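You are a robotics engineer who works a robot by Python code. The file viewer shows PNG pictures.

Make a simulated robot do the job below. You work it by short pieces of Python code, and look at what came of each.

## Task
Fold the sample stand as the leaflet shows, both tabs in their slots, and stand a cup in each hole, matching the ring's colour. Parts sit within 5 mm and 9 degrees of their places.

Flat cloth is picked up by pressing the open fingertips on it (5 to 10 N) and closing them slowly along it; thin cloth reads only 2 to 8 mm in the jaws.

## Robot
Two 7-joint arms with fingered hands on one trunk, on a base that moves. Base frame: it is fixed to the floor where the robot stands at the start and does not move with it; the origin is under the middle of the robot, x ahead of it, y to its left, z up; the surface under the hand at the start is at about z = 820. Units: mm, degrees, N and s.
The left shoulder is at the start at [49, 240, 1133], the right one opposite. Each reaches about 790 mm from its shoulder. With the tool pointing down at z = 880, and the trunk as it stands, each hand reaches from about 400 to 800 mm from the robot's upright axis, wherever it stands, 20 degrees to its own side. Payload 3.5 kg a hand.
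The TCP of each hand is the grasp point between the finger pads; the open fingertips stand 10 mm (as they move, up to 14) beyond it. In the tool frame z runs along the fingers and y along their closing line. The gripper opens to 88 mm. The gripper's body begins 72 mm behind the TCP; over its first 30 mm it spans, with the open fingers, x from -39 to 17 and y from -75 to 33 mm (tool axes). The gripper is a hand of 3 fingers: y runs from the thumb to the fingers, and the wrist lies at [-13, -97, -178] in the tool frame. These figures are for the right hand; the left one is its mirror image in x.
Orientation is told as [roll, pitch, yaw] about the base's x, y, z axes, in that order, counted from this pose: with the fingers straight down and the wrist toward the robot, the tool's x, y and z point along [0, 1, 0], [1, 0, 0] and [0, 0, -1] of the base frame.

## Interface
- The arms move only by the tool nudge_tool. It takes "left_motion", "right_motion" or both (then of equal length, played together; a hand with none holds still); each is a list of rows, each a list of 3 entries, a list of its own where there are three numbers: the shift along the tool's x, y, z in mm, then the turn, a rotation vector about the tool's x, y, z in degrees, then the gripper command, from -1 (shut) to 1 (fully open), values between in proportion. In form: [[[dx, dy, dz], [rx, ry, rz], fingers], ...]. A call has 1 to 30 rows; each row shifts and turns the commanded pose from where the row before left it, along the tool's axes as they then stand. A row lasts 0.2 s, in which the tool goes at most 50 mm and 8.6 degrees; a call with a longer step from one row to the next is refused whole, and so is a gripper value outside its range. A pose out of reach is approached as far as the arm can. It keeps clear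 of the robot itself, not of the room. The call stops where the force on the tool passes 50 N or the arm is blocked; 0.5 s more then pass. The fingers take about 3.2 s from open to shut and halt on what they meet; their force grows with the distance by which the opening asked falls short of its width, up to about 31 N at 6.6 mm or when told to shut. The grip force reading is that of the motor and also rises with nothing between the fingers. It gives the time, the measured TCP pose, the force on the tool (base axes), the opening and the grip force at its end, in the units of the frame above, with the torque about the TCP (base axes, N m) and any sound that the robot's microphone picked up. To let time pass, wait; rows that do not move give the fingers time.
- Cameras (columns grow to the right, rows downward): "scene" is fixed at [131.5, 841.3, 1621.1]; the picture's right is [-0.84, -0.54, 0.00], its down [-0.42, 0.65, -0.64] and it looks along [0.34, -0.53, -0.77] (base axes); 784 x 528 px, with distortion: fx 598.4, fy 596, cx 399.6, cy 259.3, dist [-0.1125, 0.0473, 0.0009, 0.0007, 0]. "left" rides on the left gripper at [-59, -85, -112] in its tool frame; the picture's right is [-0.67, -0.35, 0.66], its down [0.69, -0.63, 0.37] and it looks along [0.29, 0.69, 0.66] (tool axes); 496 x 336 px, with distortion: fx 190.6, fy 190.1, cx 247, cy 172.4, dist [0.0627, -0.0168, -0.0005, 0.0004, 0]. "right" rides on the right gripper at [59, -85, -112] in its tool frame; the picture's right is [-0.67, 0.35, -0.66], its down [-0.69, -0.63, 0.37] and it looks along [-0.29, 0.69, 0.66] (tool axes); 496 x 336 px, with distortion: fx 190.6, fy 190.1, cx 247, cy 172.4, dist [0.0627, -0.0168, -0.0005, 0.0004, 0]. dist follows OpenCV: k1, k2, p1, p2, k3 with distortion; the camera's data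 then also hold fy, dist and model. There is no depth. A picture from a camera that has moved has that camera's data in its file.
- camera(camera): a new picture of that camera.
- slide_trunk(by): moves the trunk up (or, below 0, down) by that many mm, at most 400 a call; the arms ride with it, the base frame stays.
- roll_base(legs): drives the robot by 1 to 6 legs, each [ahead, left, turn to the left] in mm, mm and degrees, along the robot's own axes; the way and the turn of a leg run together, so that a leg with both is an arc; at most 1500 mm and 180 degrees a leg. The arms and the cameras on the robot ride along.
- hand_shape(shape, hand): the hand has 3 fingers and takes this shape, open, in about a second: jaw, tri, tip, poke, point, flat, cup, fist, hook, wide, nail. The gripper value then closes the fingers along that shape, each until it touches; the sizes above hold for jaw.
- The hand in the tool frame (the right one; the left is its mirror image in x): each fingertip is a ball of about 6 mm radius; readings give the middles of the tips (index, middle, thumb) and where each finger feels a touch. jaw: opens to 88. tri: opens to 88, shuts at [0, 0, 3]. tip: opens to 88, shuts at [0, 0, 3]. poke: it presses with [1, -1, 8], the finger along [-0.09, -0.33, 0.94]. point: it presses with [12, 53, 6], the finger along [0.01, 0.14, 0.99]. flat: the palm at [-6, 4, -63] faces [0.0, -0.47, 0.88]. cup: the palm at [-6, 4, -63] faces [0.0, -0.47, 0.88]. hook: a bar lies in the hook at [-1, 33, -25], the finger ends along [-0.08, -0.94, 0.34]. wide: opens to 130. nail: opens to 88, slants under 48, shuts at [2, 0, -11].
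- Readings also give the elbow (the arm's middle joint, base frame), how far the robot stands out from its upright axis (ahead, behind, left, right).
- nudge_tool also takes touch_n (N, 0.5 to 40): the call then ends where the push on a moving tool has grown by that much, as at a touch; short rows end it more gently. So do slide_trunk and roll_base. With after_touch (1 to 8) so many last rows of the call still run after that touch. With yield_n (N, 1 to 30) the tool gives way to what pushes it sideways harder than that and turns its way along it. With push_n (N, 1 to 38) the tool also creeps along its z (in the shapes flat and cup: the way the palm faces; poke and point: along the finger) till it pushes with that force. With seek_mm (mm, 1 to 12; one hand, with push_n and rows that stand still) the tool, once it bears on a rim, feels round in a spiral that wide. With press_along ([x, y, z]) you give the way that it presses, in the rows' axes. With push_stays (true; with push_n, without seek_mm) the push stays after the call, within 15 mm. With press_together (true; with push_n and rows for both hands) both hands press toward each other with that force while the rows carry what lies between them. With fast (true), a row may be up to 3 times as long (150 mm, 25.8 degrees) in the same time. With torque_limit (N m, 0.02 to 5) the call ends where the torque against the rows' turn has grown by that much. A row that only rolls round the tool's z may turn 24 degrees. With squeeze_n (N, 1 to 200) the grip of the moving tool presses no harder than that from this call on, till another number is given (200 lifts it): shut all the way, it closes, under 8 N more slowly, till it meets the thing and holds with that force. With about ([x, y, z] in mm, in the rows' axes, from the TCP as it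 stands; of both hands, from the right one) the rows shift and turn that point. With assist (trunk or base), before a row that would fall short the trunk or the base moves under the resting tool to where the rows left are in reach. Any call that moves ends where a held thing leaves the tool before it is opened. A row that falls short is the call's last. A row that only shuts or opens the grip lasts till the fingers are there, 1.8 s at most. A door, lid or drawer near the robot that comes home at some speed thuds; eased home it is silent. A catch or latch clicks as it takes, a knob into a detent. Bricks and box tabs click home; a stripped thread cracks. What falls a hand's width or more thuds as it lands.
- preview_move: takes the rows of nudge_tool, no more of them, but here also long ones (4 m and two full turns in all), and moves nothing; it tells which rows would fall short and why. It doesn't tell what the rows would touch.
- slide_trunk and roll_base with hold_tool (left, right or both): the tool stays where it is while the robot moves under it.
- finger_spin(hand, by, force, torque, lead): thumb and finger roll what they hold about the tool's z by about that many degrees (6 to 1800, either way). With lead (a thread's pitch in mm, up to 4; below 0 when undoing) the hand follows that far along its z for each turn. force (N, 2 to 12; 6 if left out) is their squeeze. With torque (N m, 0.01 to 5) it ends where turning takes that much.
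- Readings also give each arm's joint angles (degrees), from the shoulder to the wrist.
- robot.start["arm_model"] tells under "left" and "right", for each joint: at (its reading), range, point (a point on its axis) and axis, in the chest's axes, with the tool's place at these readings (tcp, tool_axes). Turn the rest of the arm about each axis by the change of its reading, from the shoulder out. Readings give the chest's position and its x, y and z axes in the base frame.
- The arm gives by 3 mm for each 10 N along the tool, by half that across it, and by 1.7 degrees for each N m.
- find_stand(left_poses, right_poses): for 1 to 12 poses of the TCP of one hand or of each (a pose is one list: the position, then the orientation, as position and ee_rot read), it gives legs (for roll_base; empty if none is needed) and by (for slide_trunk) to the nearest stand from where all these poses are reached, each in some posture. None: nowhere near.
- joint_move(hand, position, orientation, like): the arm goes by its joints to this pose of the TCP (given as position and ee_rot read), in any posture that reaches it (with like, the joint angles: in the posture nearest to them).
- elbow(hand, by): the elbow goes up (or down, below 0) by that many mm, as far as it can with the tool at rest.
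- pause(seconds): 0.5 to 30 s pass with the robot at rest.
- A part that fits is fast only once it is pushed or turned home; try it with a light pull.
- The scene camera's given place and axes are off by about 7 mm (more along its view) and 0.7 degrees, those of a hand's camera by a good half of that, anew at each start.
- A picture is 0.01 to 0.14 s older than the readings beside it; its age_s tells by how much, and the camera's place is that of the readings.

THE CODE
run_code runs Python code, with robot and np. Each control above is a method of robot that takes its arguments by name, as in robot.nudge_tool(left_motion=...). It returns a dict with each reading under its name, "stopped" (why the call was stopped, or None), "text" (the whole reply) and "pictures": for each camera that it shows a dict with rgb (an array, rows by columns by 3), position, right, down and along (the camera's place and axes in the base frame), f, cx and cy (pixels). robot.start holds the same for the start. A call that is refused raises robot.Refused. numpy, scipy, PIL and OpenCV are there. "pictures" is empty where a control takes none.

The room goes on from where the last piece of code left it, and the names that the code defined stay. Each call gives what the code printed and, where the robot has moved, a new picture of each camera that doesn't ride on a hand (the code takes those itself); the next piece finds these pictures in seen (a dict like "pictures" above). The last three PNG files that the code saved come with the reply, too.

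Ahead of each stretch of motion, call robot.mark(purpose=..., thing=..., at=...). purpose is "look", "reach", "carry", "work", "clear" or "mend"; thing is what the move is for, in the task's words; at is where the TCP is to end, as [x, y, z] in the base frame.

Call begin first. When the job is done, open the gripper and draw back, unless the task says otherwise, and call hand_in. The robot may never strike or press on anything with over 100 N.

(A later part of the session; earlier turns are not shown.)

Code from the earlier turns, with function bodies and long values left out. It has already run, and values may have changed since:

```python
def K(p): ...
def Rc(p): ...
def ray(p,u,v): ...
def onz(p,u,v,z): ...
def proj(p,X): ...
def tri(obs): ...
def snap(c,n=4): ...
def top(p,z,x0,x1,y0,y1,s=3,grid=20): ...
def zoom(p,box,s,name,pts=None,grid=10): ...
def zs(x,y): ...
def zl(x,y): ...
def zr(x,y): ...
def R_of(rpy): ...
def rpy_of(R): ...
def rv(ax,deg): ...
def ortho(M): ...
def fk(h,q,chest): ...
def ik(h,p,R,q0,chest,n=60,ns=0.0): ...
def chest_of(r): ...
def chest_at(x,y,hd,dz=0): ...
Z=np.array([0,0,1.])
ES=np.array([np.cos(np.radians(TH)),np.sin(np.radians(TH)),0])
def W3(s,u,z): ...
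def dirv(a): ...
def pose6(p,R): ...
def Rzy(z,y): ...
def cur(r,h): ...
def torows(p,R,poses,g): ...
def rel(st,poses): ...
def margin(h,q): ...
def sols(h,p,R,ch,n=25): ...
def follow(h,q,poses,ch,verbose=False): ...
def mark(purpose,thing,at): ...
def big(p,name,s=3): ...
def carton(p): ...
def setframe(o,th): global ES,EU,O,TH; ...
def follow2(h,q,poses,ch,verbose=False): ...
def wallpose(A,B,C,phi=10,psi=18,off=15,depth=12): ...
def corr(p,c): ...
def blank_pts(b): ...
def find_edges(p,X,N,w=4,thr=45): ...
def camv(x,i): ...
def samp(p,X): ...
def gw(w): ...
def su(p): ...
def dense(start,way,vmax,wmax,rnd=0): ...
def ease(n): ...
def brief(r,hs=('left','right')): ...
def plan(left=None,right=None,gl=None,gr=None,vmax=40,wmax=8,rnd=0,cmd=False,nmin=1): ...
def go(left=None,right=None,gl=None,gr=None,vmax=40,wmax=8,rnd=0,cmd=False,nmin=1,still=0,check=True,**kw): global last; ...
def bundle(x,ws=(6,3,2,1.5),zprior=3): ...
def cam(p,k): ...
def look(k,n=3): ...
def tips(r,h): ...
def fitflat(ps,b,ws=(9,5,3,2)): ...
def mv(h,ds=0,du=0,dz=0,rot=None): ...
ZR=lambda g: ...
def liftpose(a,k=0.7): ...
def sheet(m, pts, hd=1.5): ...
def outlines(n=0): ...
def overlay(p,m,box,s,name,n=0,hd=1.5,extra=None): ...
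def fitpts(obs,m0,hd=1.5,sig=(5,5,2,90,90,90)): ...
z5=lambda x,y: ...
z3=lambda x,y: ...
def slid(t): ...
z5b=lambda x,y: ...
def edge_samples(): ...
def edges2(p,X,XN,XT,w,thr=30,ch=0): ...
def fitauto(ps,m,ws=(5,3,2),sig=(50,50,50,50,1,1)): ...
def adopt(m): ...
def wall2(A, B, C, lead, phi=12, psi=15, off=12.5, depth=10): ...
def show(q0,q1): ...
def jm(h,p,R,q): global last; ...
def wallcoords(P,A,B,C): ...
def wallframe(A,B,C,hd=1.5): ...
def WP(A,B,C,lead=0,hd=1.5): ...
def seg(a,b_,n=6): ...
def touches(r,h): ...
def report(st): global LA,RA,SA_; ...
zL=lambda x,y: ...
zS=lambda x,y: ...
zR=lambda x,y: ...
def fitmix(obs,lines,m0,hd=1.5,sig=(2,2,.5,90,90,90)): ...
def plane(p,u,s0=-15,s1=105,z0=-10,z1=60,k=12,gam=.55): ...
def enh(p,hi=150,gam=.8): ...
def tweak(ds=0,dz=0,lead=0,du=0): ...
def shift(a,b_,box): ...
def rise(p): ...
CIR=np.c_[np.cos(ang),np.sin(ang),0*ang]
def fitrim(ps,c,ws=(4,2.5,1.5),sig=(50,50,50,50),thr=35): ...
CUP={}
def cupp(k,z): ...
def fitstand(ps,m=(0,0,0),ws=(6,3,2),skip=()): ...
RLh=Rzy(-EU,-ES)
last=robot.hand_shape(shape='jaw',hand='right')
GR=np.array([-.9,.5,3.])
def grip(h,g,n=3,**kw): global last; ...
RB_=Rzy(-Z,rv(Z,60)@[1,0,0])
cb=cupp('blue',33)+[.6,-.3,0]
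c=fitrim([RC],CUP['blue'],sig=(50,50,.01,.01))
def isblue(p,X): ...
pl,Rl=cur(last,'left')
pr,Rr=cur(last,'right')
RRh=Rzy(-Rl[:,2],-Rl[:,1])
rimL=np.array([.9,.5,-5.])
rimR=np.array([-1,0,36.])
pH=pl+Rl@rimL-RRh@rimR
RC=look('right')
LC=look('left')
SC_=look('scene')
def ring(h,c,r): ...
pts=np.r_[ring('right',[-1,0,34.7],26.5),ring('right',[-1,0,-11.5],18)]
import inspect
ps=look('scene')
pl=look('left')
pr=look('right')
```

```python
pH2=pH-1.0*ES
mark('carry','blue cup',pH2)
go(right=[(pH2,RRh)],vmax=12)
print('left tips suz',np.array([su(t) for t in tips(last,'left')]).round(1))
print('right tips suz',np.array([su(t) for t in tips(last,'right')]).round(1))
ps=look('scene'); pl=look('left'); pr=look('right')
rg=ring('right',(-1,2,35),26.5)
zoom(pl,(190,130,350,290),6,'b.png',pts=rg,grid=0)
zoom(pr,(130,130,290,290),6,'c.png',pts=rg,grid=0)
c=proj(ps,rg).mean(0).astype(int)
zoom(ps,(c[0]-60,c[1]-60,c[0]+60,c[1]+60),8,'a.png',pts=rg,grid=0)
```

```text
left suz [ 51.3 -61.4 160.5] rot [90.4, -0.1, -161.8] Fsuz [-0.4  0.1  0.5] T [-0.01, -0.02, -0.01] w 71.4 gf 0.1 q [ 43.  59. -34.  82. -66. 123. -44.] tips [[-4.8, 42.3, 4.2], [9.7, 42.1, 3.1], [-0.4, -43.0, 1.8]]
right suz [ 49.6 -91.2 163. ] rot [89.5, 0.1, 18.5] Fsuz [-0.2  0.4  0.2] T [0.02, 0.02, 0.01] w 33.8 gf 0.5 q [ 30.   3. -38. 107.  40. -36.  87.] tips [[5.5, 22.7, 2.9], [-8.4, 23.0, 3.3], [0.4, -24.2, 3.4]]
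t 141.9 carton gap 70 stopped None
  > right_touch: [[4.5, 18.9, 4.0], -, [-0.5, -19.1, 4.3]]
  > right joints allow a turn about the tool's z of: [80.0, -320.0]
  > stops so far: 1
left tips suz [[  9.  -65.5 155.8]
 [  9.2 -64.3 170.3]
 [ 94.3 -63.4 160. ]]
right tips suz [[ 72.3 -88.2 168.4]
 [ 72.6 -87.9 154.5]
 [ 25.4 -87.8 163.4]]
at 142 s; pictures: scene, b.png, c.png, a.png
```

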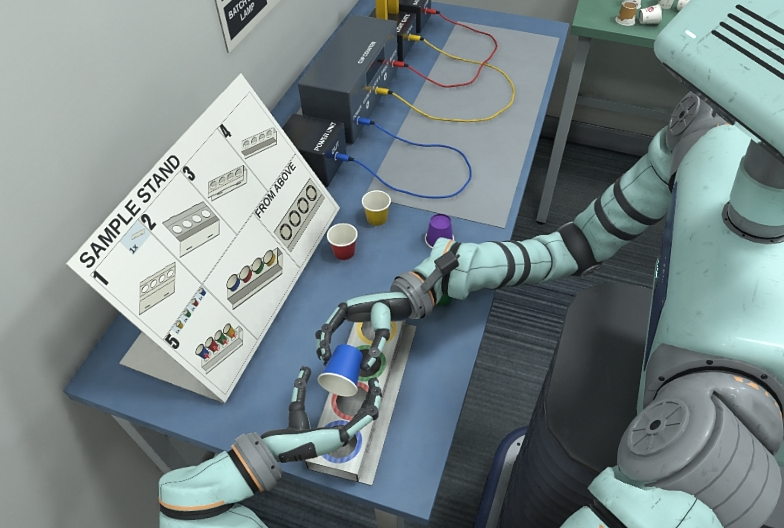

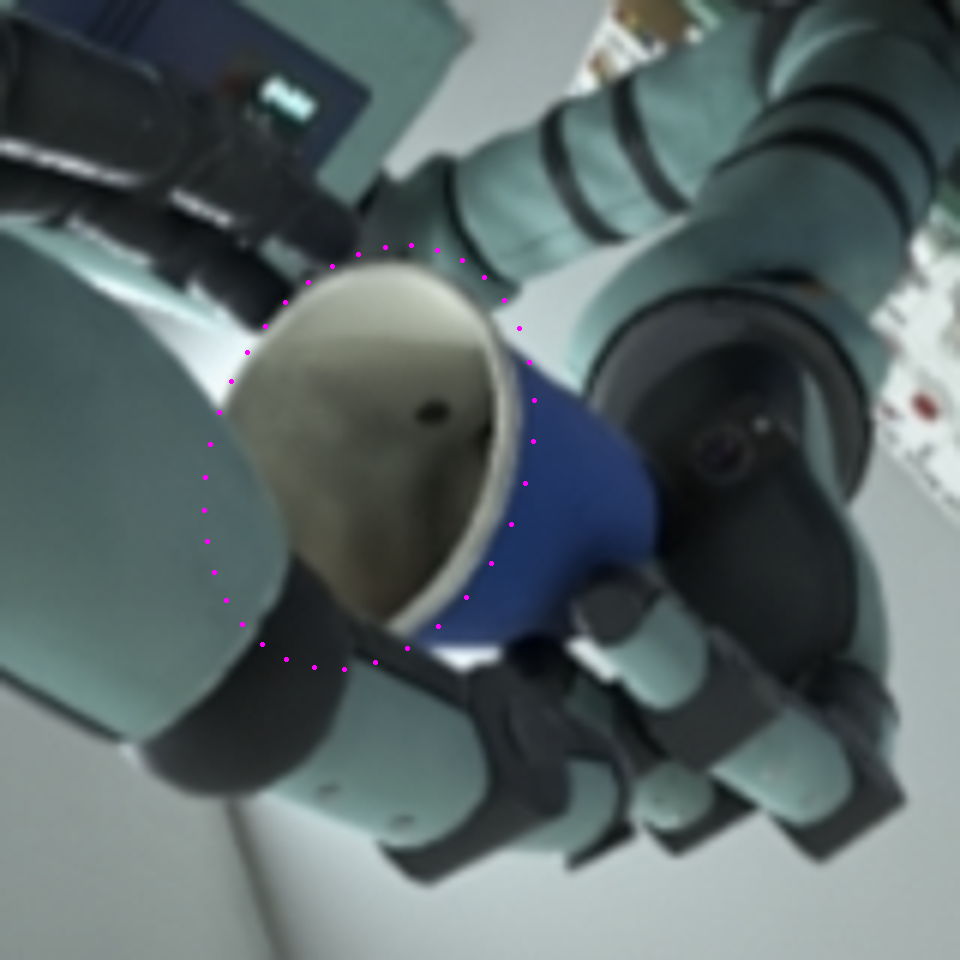

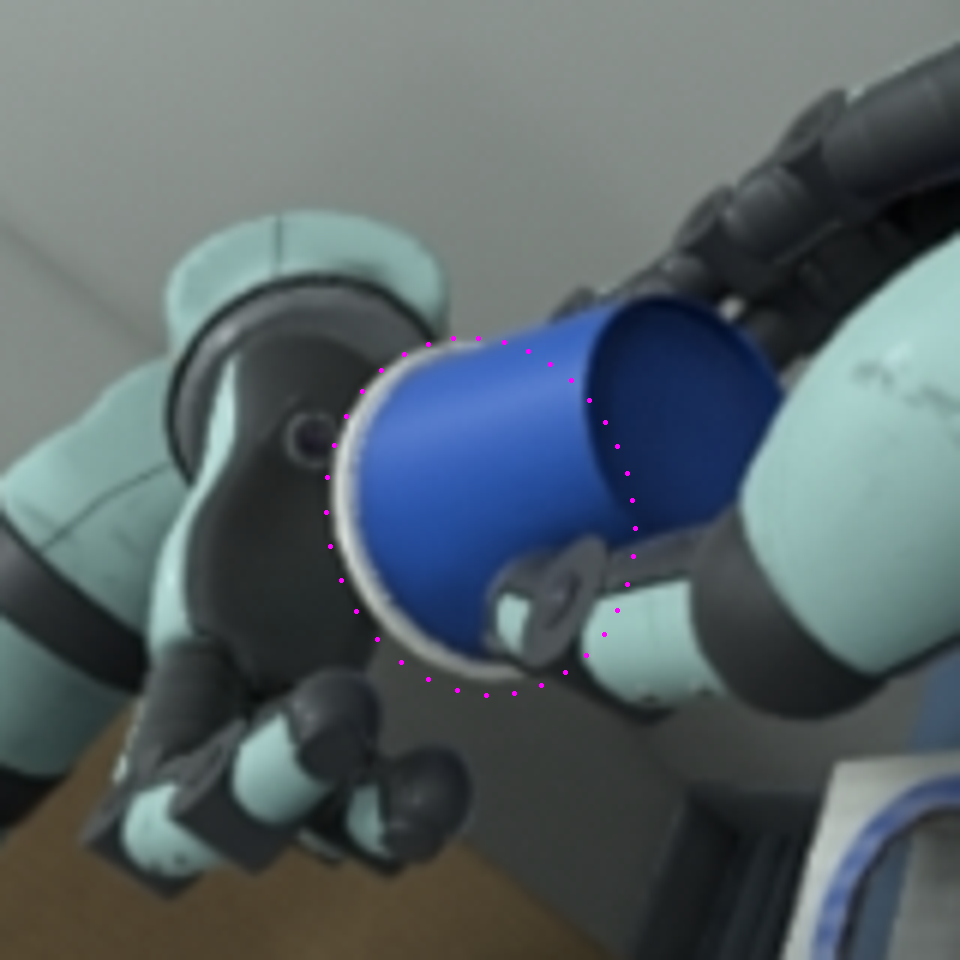

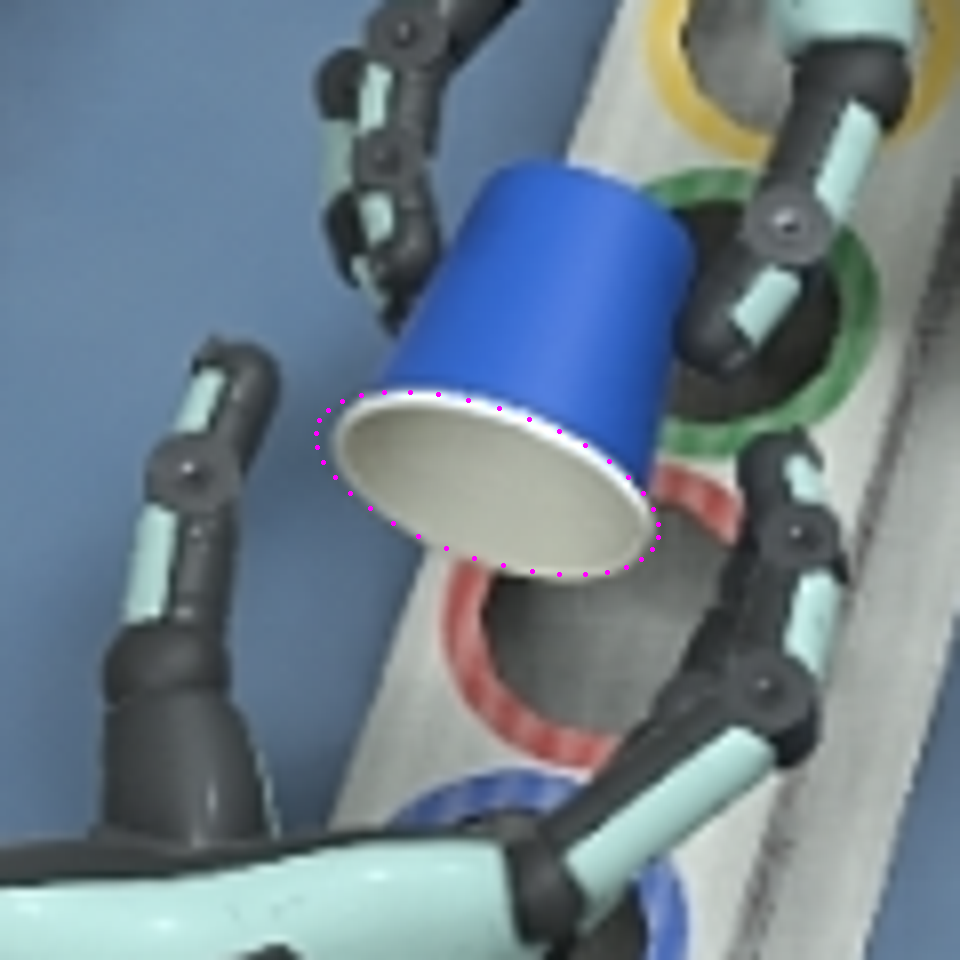

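```python
mark('reach','blue cup',cur(last,'left')[0])
grip('left',gw(36),n=2,squeeze_n=3.5)
brief(last,['right'])
print('left tips suz',np.array([su(t) for t in tips(last,'left')]).round(1))
ps=look('scene'); pl=look('left'); pr=look('right')
rg=ring('right',(-1,2,35),26.5)
zoom(pl,(190,130,350,290),6,'b.png',pts=rg,grid=0)
zoom(pr,(130,130,290,290),6,'c.png',pts=rg,grid=0)
c=proj(ps,rg).mean(0).astype(int)
zoom(ps,(c[0]-60,c[1]-60,c[0]+60,c[1]+60),8,'a.png',pts=rg,grid=0)
```

```text
left suz [ 51.2 -61.2 160.5] rot [90.3, -0.1, -161.8] Fsuz [-0.3  0.5 -0.5] T [0.01, 0.01, 0.0] w 39.4 gf 3.4 q [ 43.  59. -34.  82. -66. 123. -44.] tips [[-5.1, 24.2, 3.3], [9.3, 25.8, 2.8], [-0.5, -27.3, 2.2]]
t 143.4 carton gap 70 stopped None
  > left_mean force: [-0.26, -0.15, -0.01]
  > left_touch: [[-4.0, 20.9, 3.5], [9.6, 19.4, 2.2], [0.2, -23.2, -2.7]]
  > right_mean force: [0.22, 0.03, 0.05]
  > right_touch: [[3.7, 17.0, 3.8], -, -]
  > left joints allow a turn about the tool's z of: [180.0, -210.0]
  > stops so far: 1
right suz [ 49.9 -91.1 163.1] rot [89.5, 0.1, 18.5] Fsuz [ 1.  -0.4  0.5] T [0.0, -0.02, -0.01] w 33.1 gf 0.4 q [ 30.   3. -37. 107.  40. -36.  87.] tips [[5.5, 22.7, 2.9], [-8.4, 23.0, 3.3], [0.4, -24.2, 3.4]]
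t 143.4 carton gap 70 stopped None
  > left_mean force: [-0.26, -0.15, -0.01]
  > left_touch: [[-4.0, 20.9, 3.5], [9.6, 19.4, 2.2], [0.2, -23.2, -2.7]]
  > right_mean force: [0.22, 0.03, 0.05]
  > right_touch: [[3.7, 17.0, 3.8], -, -]
  > left joints allow a turn about the tool's z of: [180.0, -210.0]
  > stops so far: 1
left tips suz [[ 27.  -64.5 155.5]
 [ 25.4 -63.9 169.9]
 [ 78.5 -63.5 160. ]]
at 143 s; pictures: scene, b.png, c.png, a.png
```

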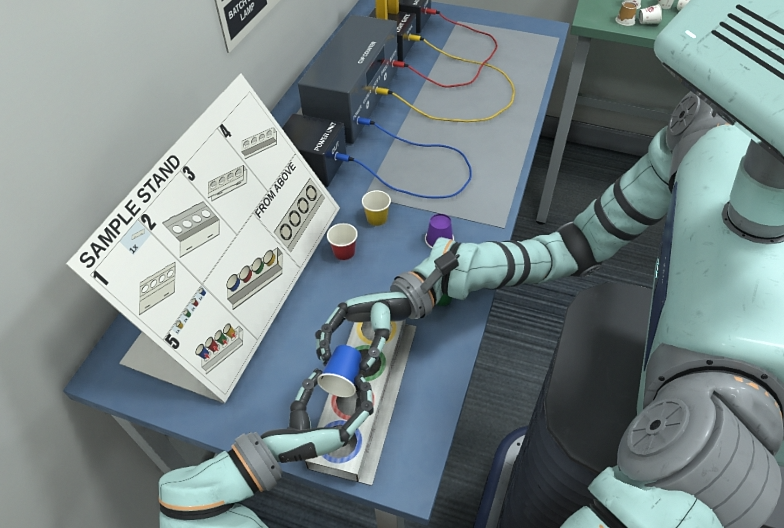

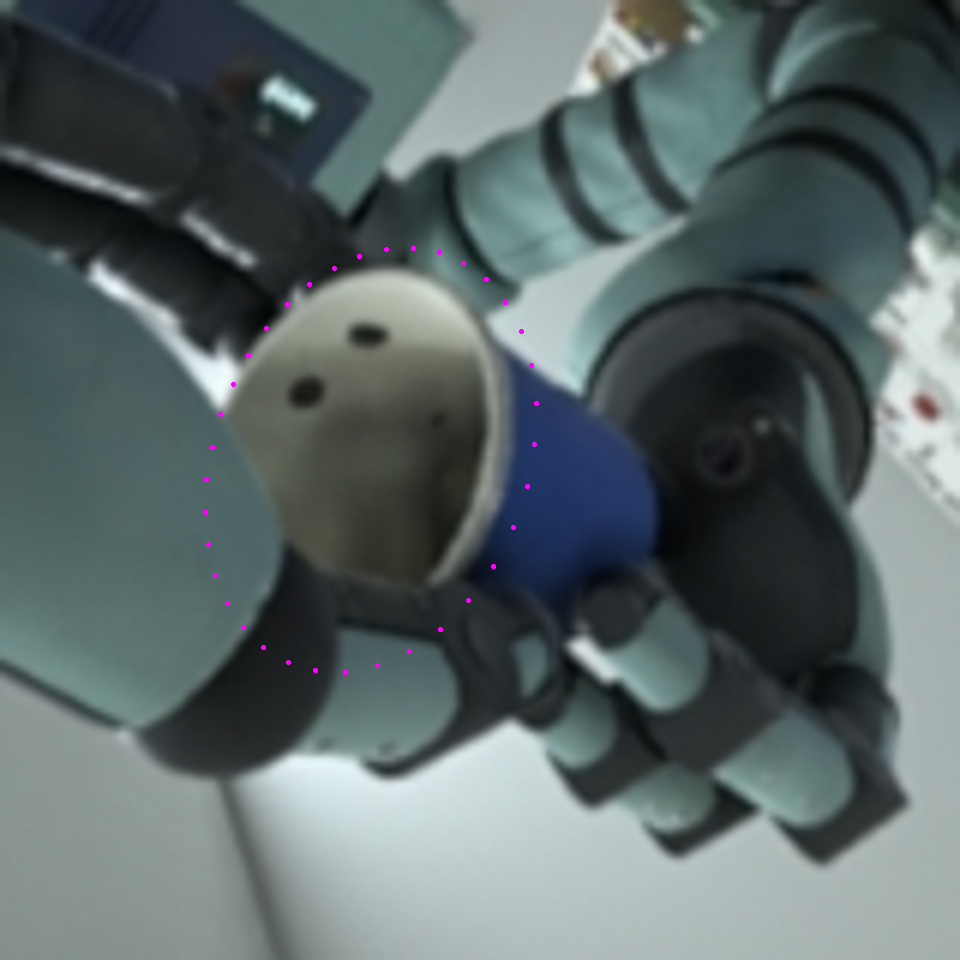

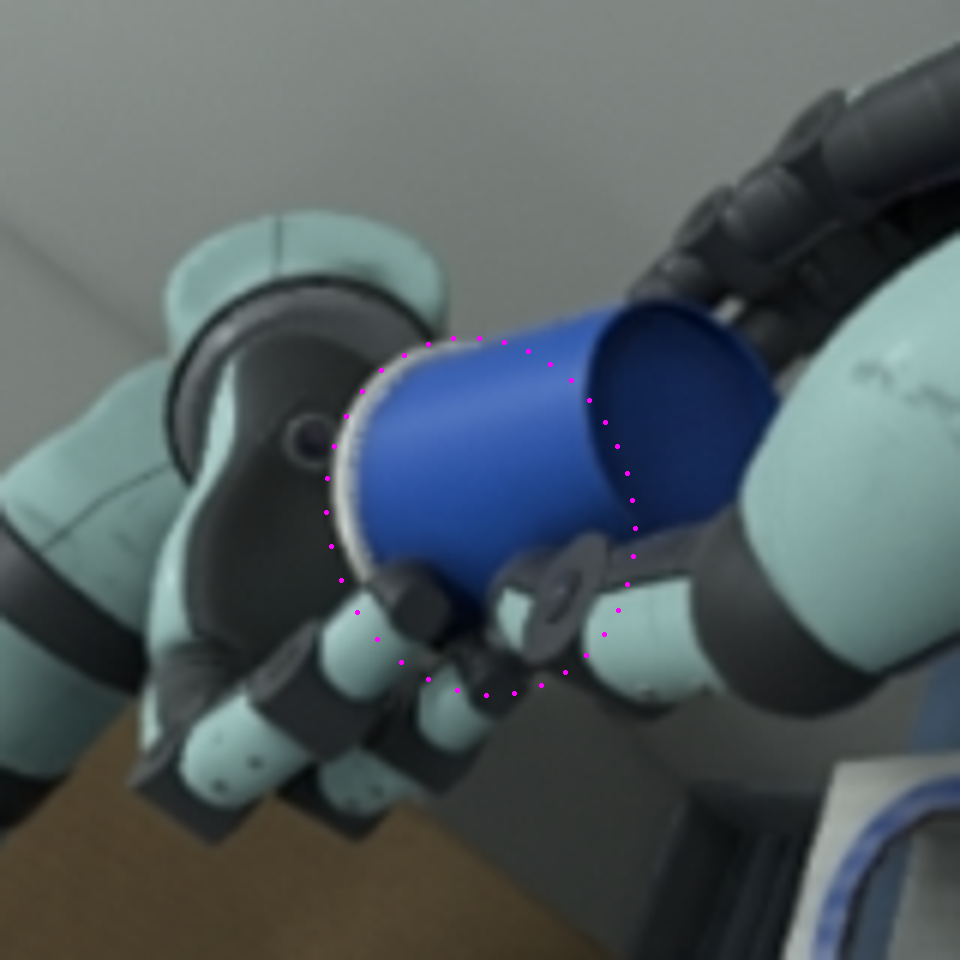

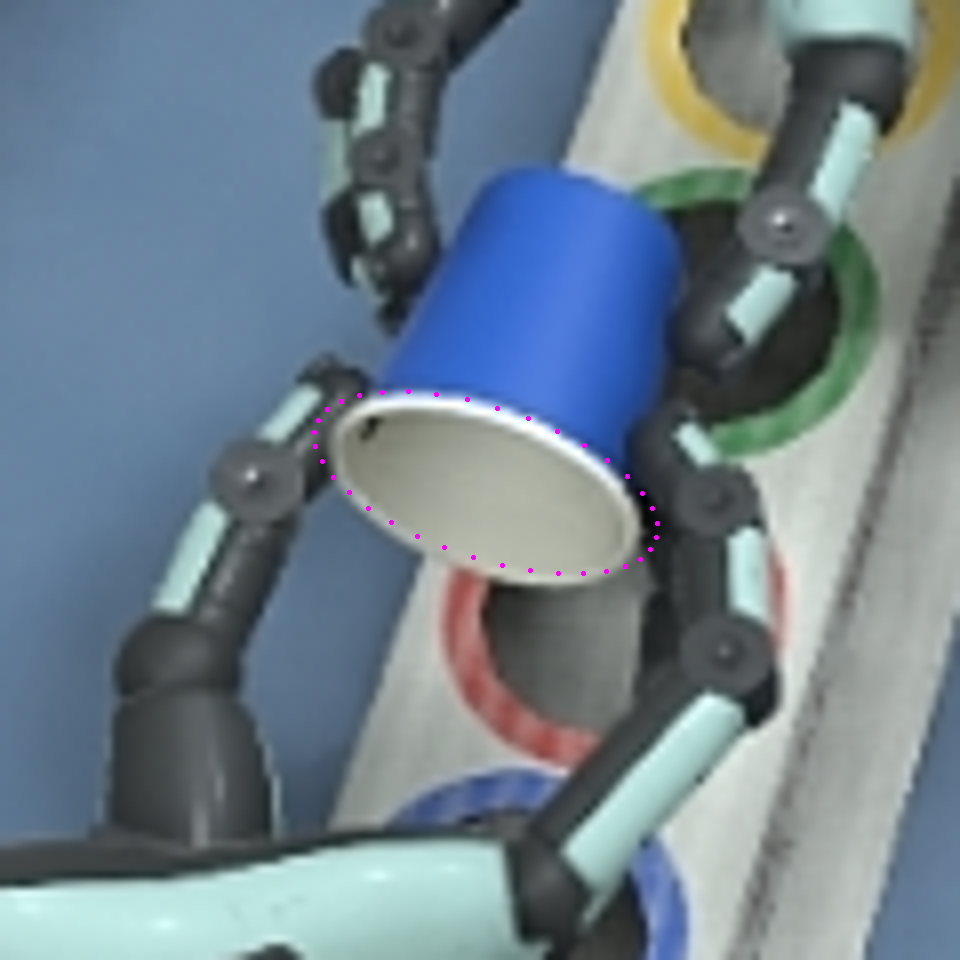

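```python
pw=mv('right',du=-45,dz=5)
mark('clear','blue cup',pw[0])
grip('right',gw(66),n=1)
go(right=[pw],vmax=20)
print(last['right_elbow'],last['left_elbow'])
ps=look('scene'); pl=look('left'); pr=look('right')
rg=np.r_[ring('left',(.9,-.5,-5),26.5),ring('left',(.9,-.5,41.5),18)]
zoom(pl,(190,130,350,290),6,'b.png',pts=rg,grid=0)
zoom(pr,(130,130,290,290),6,'c.png',pts=rg,grid=0)
c=proj(ps,rg).mean(0).astype(int)
zoom(ps,(c[0]-60,c[1]-60,c[0]+60,c[1]+60),8,'a.png',pts=rg,grid=0)
```

```text
right suz [ 49.7 -91.2 163.1] rot [89.5, 0.1, 18.5] Fsuz [-0.4  0.3  0.3] T [-0.01, 0.04, 0.01] w 67.5 gf 0.0 q [ 30.   3. -37. 107.  40. -36.  87.] tips [[6.1, 39.1, 3.0], [-9.2, 38.9, 2.7], [0.1, -38.9, 2.9]]
t 144.4 carton gap 70 stopped None
  > left_mean force: [0.0, 0.1, 0.03]
  > left_touch: [[-4.1, 18.8, 2.8], [8.9, 19.0, 1.7], [0.0, -22.9, -1.7]]
  > right_mean force: [-0.11, 0.09, 0.09]
  > right joints allow a turn about the tool's z of: [80.0, -320.0]
  > stops so far: 1
left suz [ 51.3 -61.2 160.4] rot [90.3, -0.1, -161.7] Fsuz [-0.7 -0.3 -0.2] T [0.01, 0.05, 0.01] w 36.8 gf 3.2 q [ 43.  59. -33.  82. -66. 123. -44.] tips [[-5.1, 22.9, 3.6], [9.6, 24.1, 3.5], [0.0, -25.6, 2.8]]
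right suz [  49.4 -135.2  167.5] rot [89.5, 0.1, 18.5] Fsuz [0.3 0.9 0.7] T [-0.01, 0.0, -0.04] w 67.5 gf 0.0 q [ 32.  14. -37. 112.  43. -34.  92.] tips [[6.1, 39.1, 3.0], [-9.2, 38.9, 2.7], [0.1, -38.9, 2.9]]
t 145.7 carton gap 70 stopped None
  > left_touch: [[-3.8, 19.4, 2.5], [9.4, 19.1, 3.5], [-0.6, -22.0, -1.7]]
  > right joints allow a turn about the tool's z of: [80.0, -330.0]
  > stops so far: 1
[254.6, 81.5, 865.2] [127.4, 813.9, 1013.1]
at 146 s; pictures: scene, b.png, c.png, a.png
```

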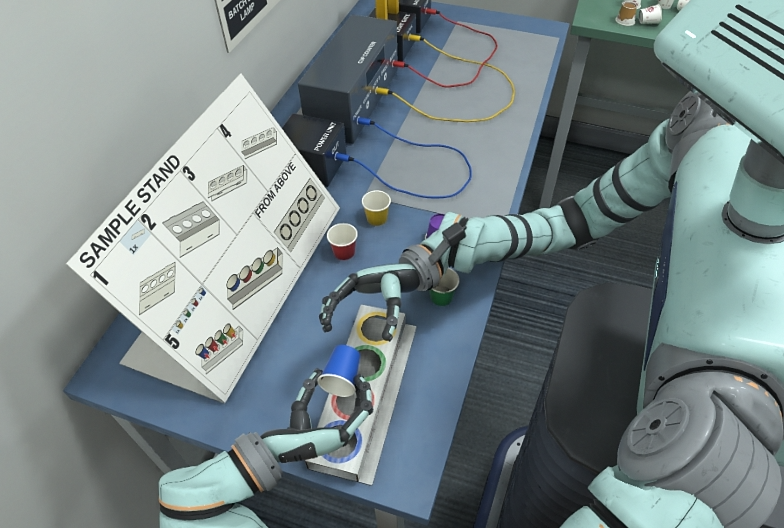

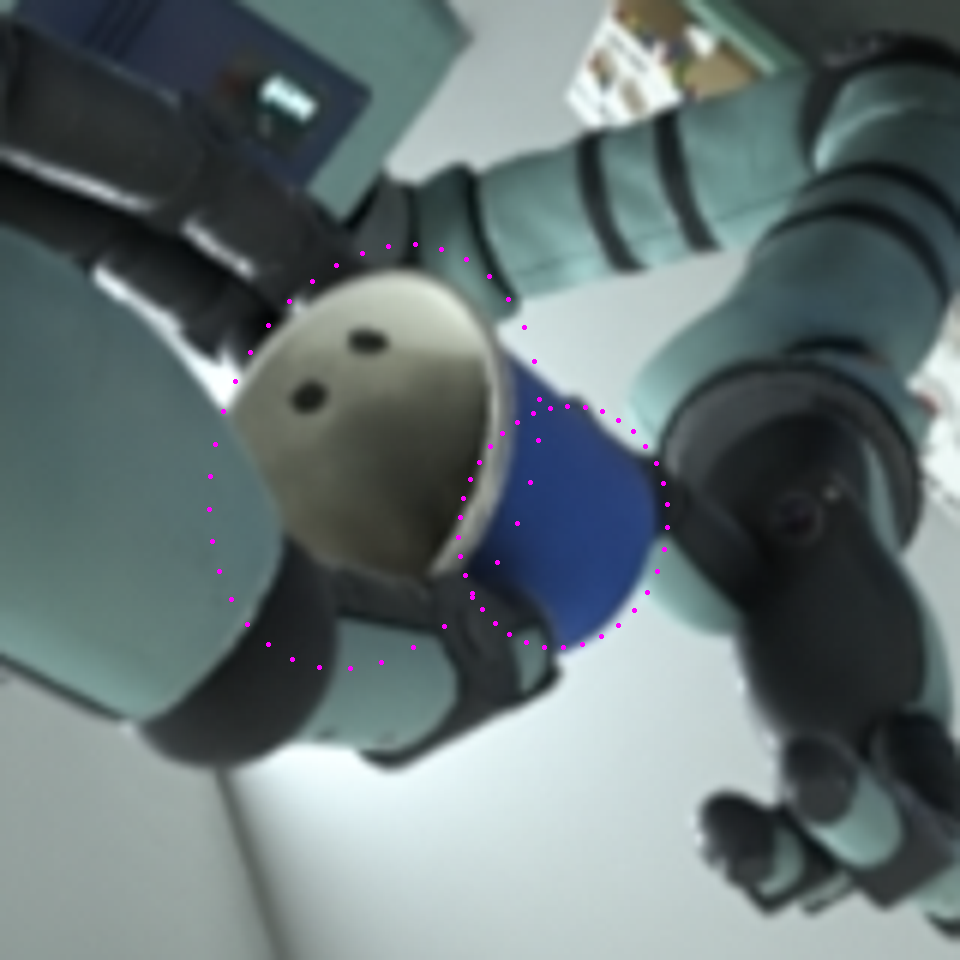

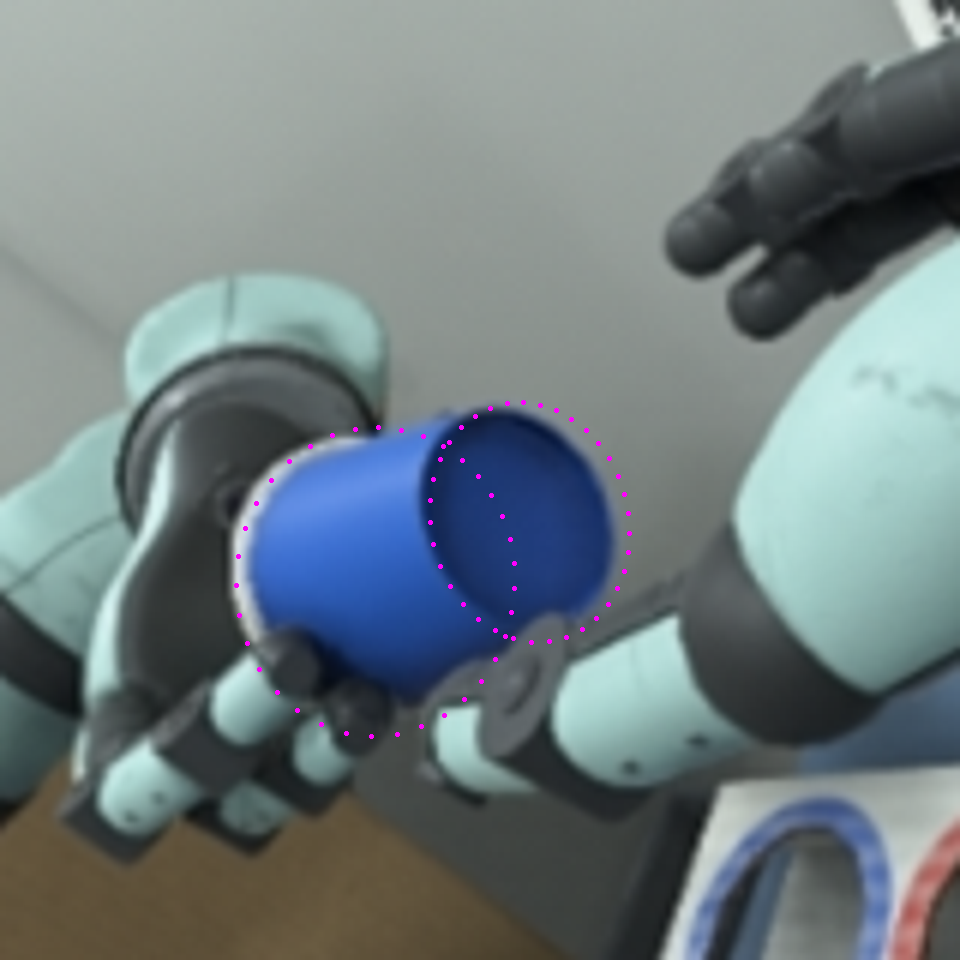

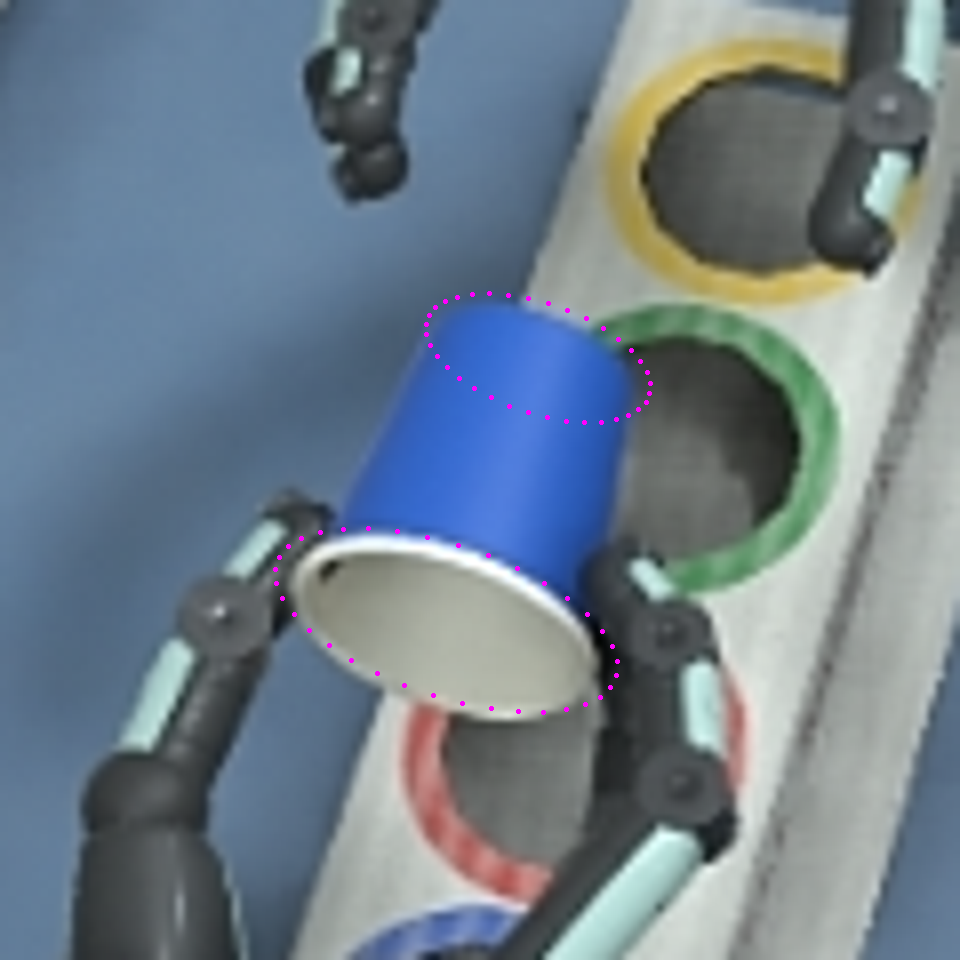

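```python
m=fitstand([ps],(0,0,0),skip=(0,1,2))
m=fitstand([ps,pr,pl],(0,0,0))
m=fitstand([pr],(0,0,0)); m=fitstand([pl],(0,0,0))
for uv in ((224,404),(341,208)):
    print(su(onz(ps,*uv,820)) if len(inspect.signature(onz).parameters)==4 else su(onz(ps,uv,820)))
def holes(): return np.array([W3(54.8,-37-62*i,33.3) for i in range(4)])
HP=np.concatenate([h+23.2*CIR for h in holes()])
zoom(pl,(336,0,496,220),4,'b.png',pts=HP,grid=0)
zoom(pr,(220,230,420,336),5,'c.png',pts=HP,grid=0)
zoom(ps,(290,290,440,500),5,'a.png',pts=HP,grid=0)
RLd=Rzy(-Z,-ES); RD=Rzy(-Z,ES)
pB=W3(54.8,-37,100)-RLd@np.array([.9,-.5,0])
rows,W,n=plan(left=[(pB,RLd)],vmax=20)
print(n,robot.preview_move(**rows)['text'])
```

```text
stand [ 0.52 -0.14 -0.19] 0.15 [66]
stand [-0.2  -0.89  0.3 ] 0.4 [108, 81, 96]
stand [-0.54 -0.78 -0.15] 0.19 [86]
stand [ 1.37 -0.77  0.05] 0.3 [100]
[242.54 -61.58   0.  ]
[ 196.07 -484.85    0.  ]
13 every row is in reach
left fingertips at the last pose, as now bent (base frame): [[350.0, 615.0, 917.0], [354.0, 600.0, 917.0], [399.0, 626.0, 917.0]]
at 146 s; pictures: scene, b.png, c.png, a.png
```

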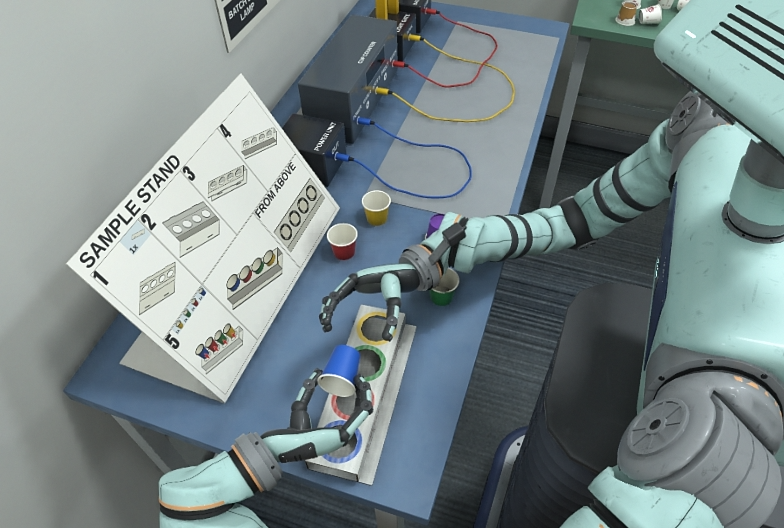

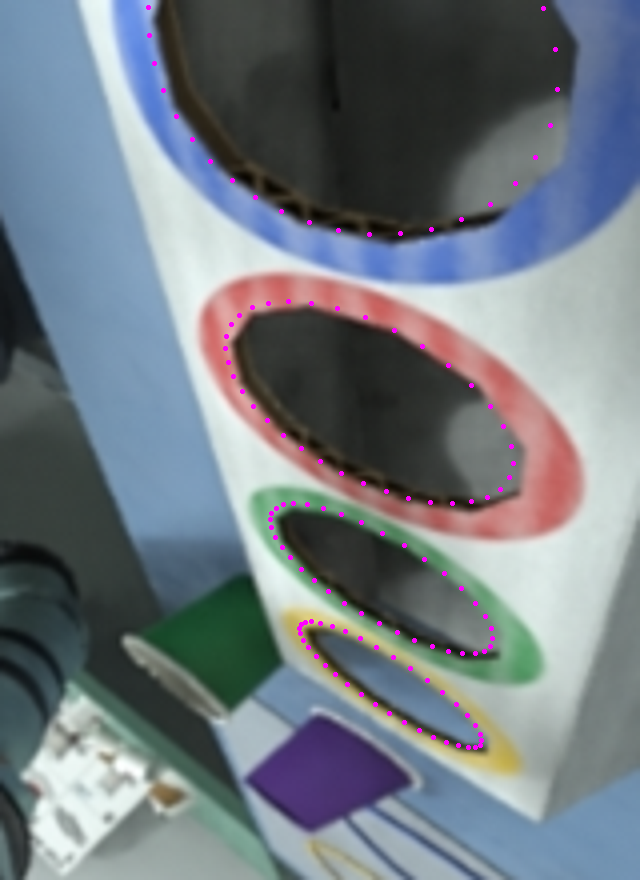

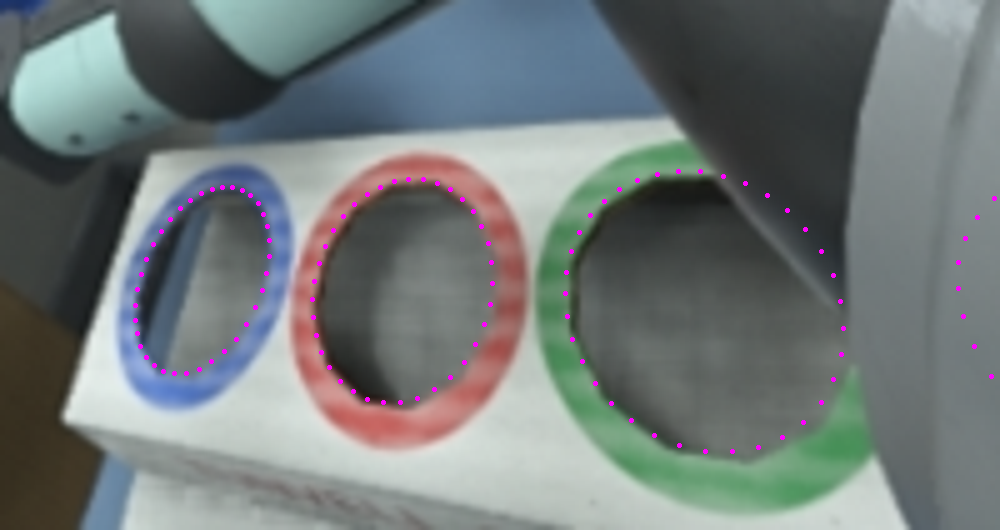

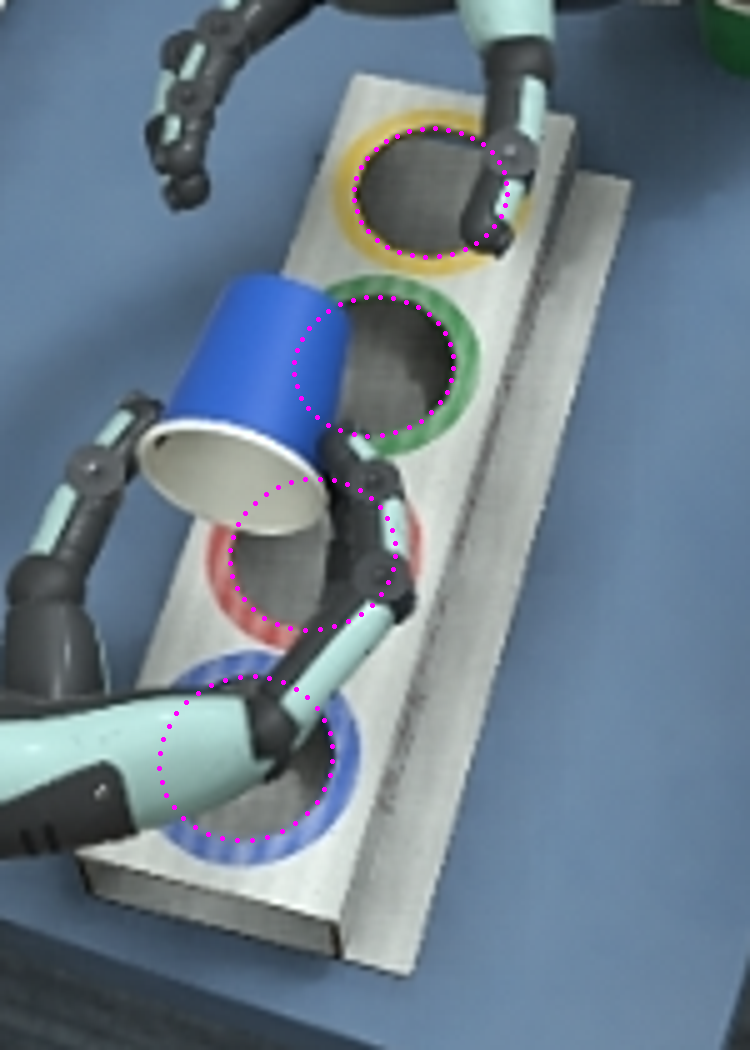

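```python
pB=W3(55.3,-37.6,84)-RLd@np.array([.9,-1.0,0])
mark('carry','blue cup',pB-38*Z)
go(left=[(pB+28*Z,RLd),(pB,RLd)],vmax=20,wmax=7.5,rnd=10)
ps=look('scene'); pl=look('left'); pr=look('right')
rg=np.r_[ring('left',(.9,-1,41),17.5),holes()[0]+23.2*CIR]
def zc(p,P,half,s,name,pts=None):
    c=proj(p,np.array(P,float).reshape(-1,3)).mean(0).astype(int)
    zoom(p,(c[0]-half,c[1]-half,c[0]+half,c[1]+half),s,name,pts=pts,grid=0)
zc(ps,rg,60,8,'a.png',rg); zc(pl,rg,80,6,'b.png',rg); zc(pr,rg,60,8,'c.png',rg)
```

```text
left suz [ 52.1 -38.1  82.4] rot [-0.2, -0.1, -161.8] Fsuz [0.1 0.3 0.5] T [0.03, 0.01, 0.02] w 35.7 gf 0.6 q [  78.   58.  -69.   91. -112.  132.    9.] tips [[-5.6, 22.4, 4.4], [10.4, 22.3, 3.7], [0.4, -28.2, 3.3]]
right suz [  49.5 -135.4  167.5] rot [89.5, 0.1, 18.5] Fsuz [-0.1 -0.1  0.1] T [-0.01, 0.01, 0.01] w 67.5 gf 0.1 q [ 32.  13. -37. 112.  43. -34.  92.] tips [[6.1, 39.1, 3.0], [-9.2, 38.9, 2.7], [0.1, -38.9, 2.9]]
t 149.2 carton gap 124 stopped None
  > left_touch: [[-3.5, 19.3, 2.3], [8.9, 17.3, 3.1], [0.1, -23.2, -1.6]]
  > left joints allow a turn about the tool's z of: [230.0, -150.0]
  > stops so far: 1
at 149 s; pictures: scene, a.png, b.png, c.png
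```

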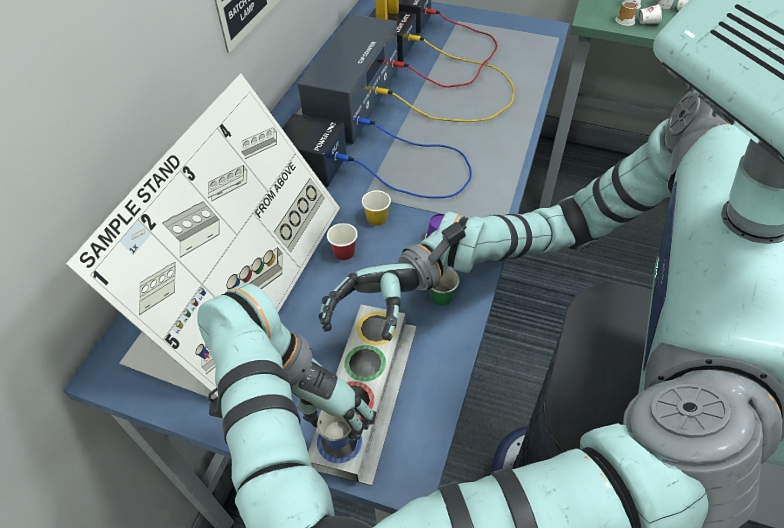

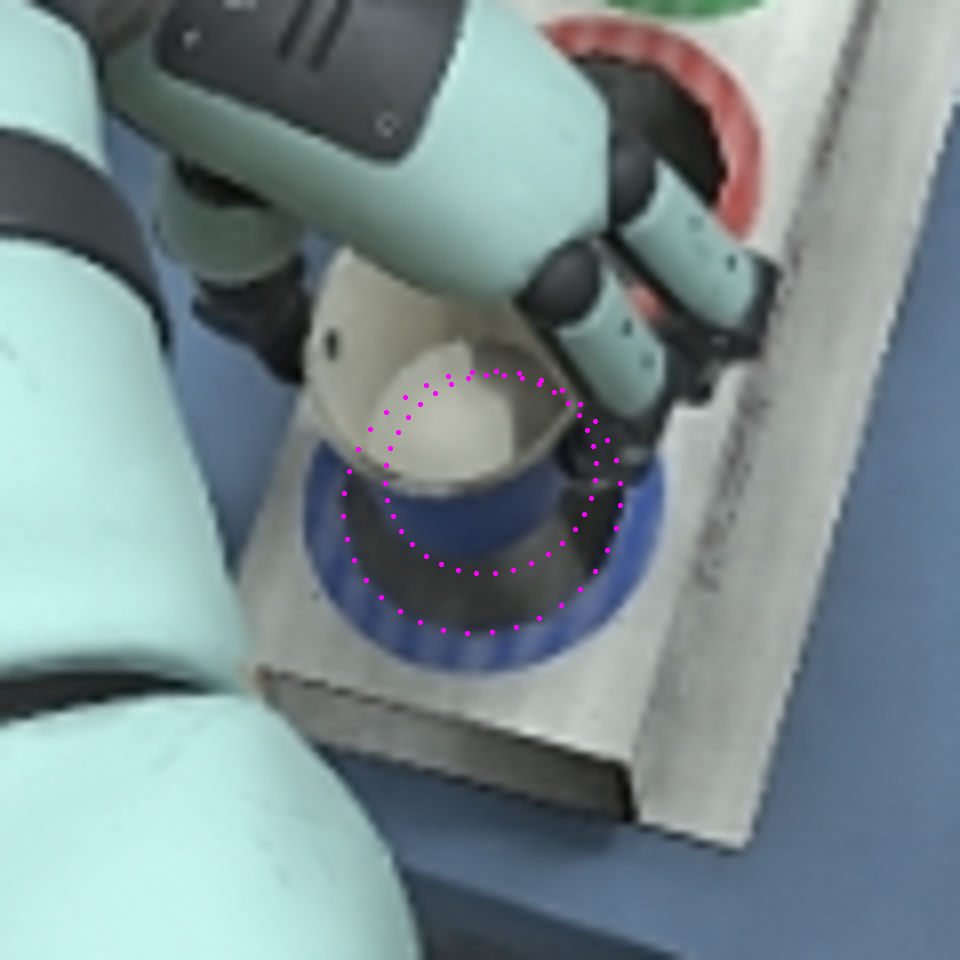

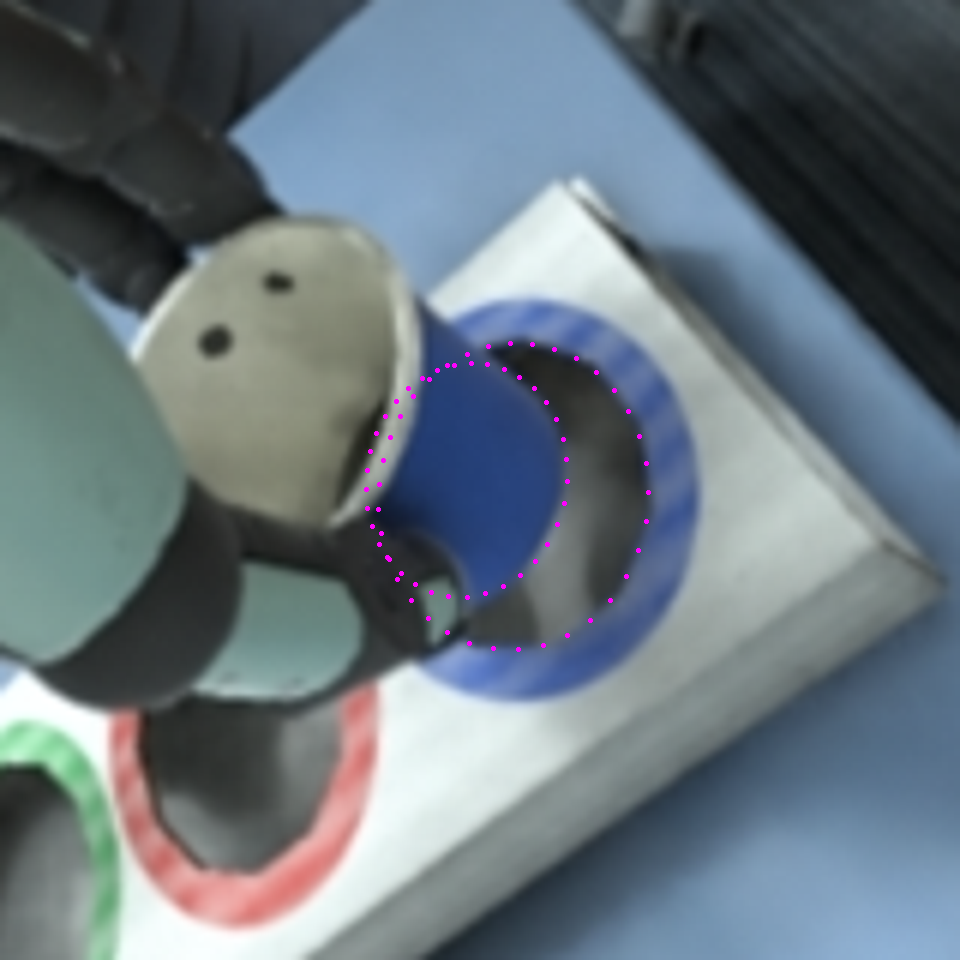

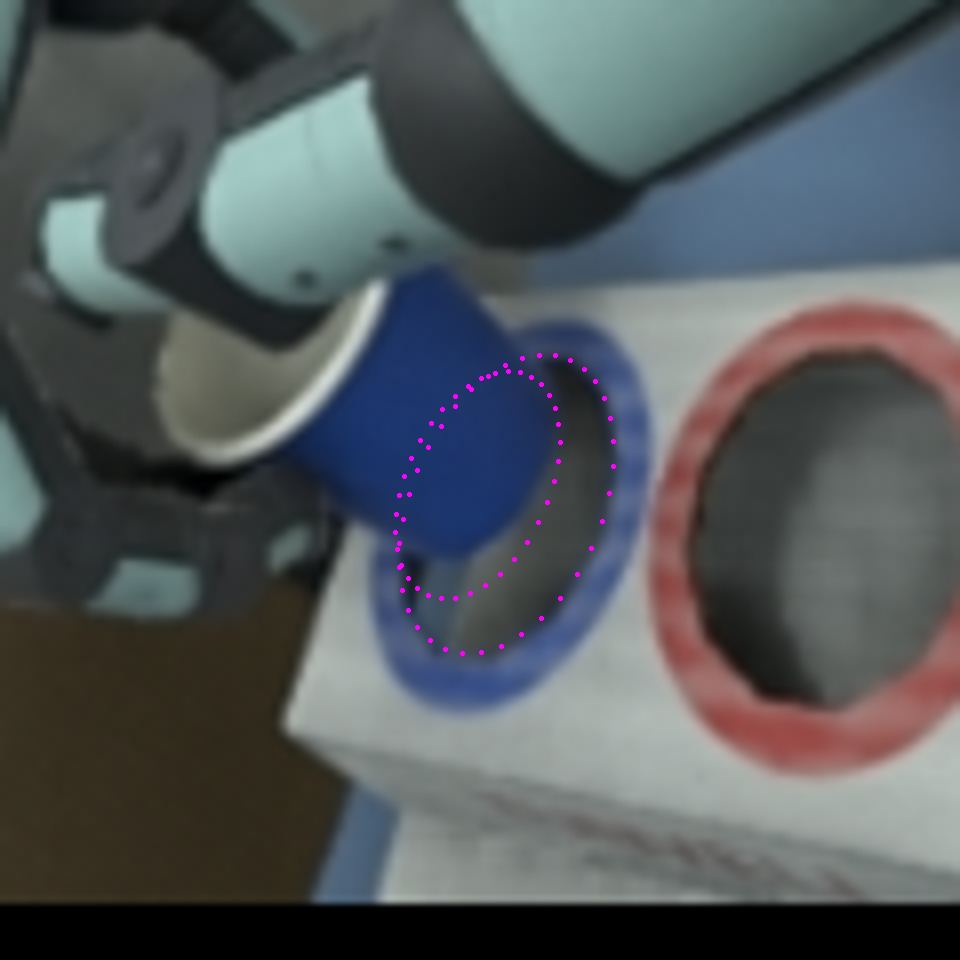

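```python
r=robot.camera(camera='left'); print([k for k in r]); print(r['text'][:1500])
```

```text
['stopped', 'text', 'taken', 'pictures']
taken
at 149 s; pictures: none, as the robot has not moved
```

```python
q=r['pictures']['left']; print({k:v for k,v in q.items() if k!='rgb'})
q0=last['pictures'].get('left') if last.get('pictures') else None
print(None if q0 is None else {k:v for k,v in q0.items() if k!='rgb'})
p,R=cur(last,'left'); print(p+R@np.array([-59,-85,-112]))
```

```text
{'position': array([ 435.9,  700.9, 1016.8]), 'right': array([ 0.12,  0.75, -0.65]), 'down': array([ 0.81, -0.45, -0.37]), 'along': array([-0.57, -0.49, -0.66]), 'f': 190.6, 'cx': 247.0, 'cy': 172.4, 'fy': 190.1, 'dist': array([ 0.06, -0.02, -0.  ,  0.  ,  0.  ]), 'model': 'radial', 'age_s': 0.033}
None
[ 434.83  698.89 1014.46]
at 149 s; pictures: none, as the robot has not moved
```

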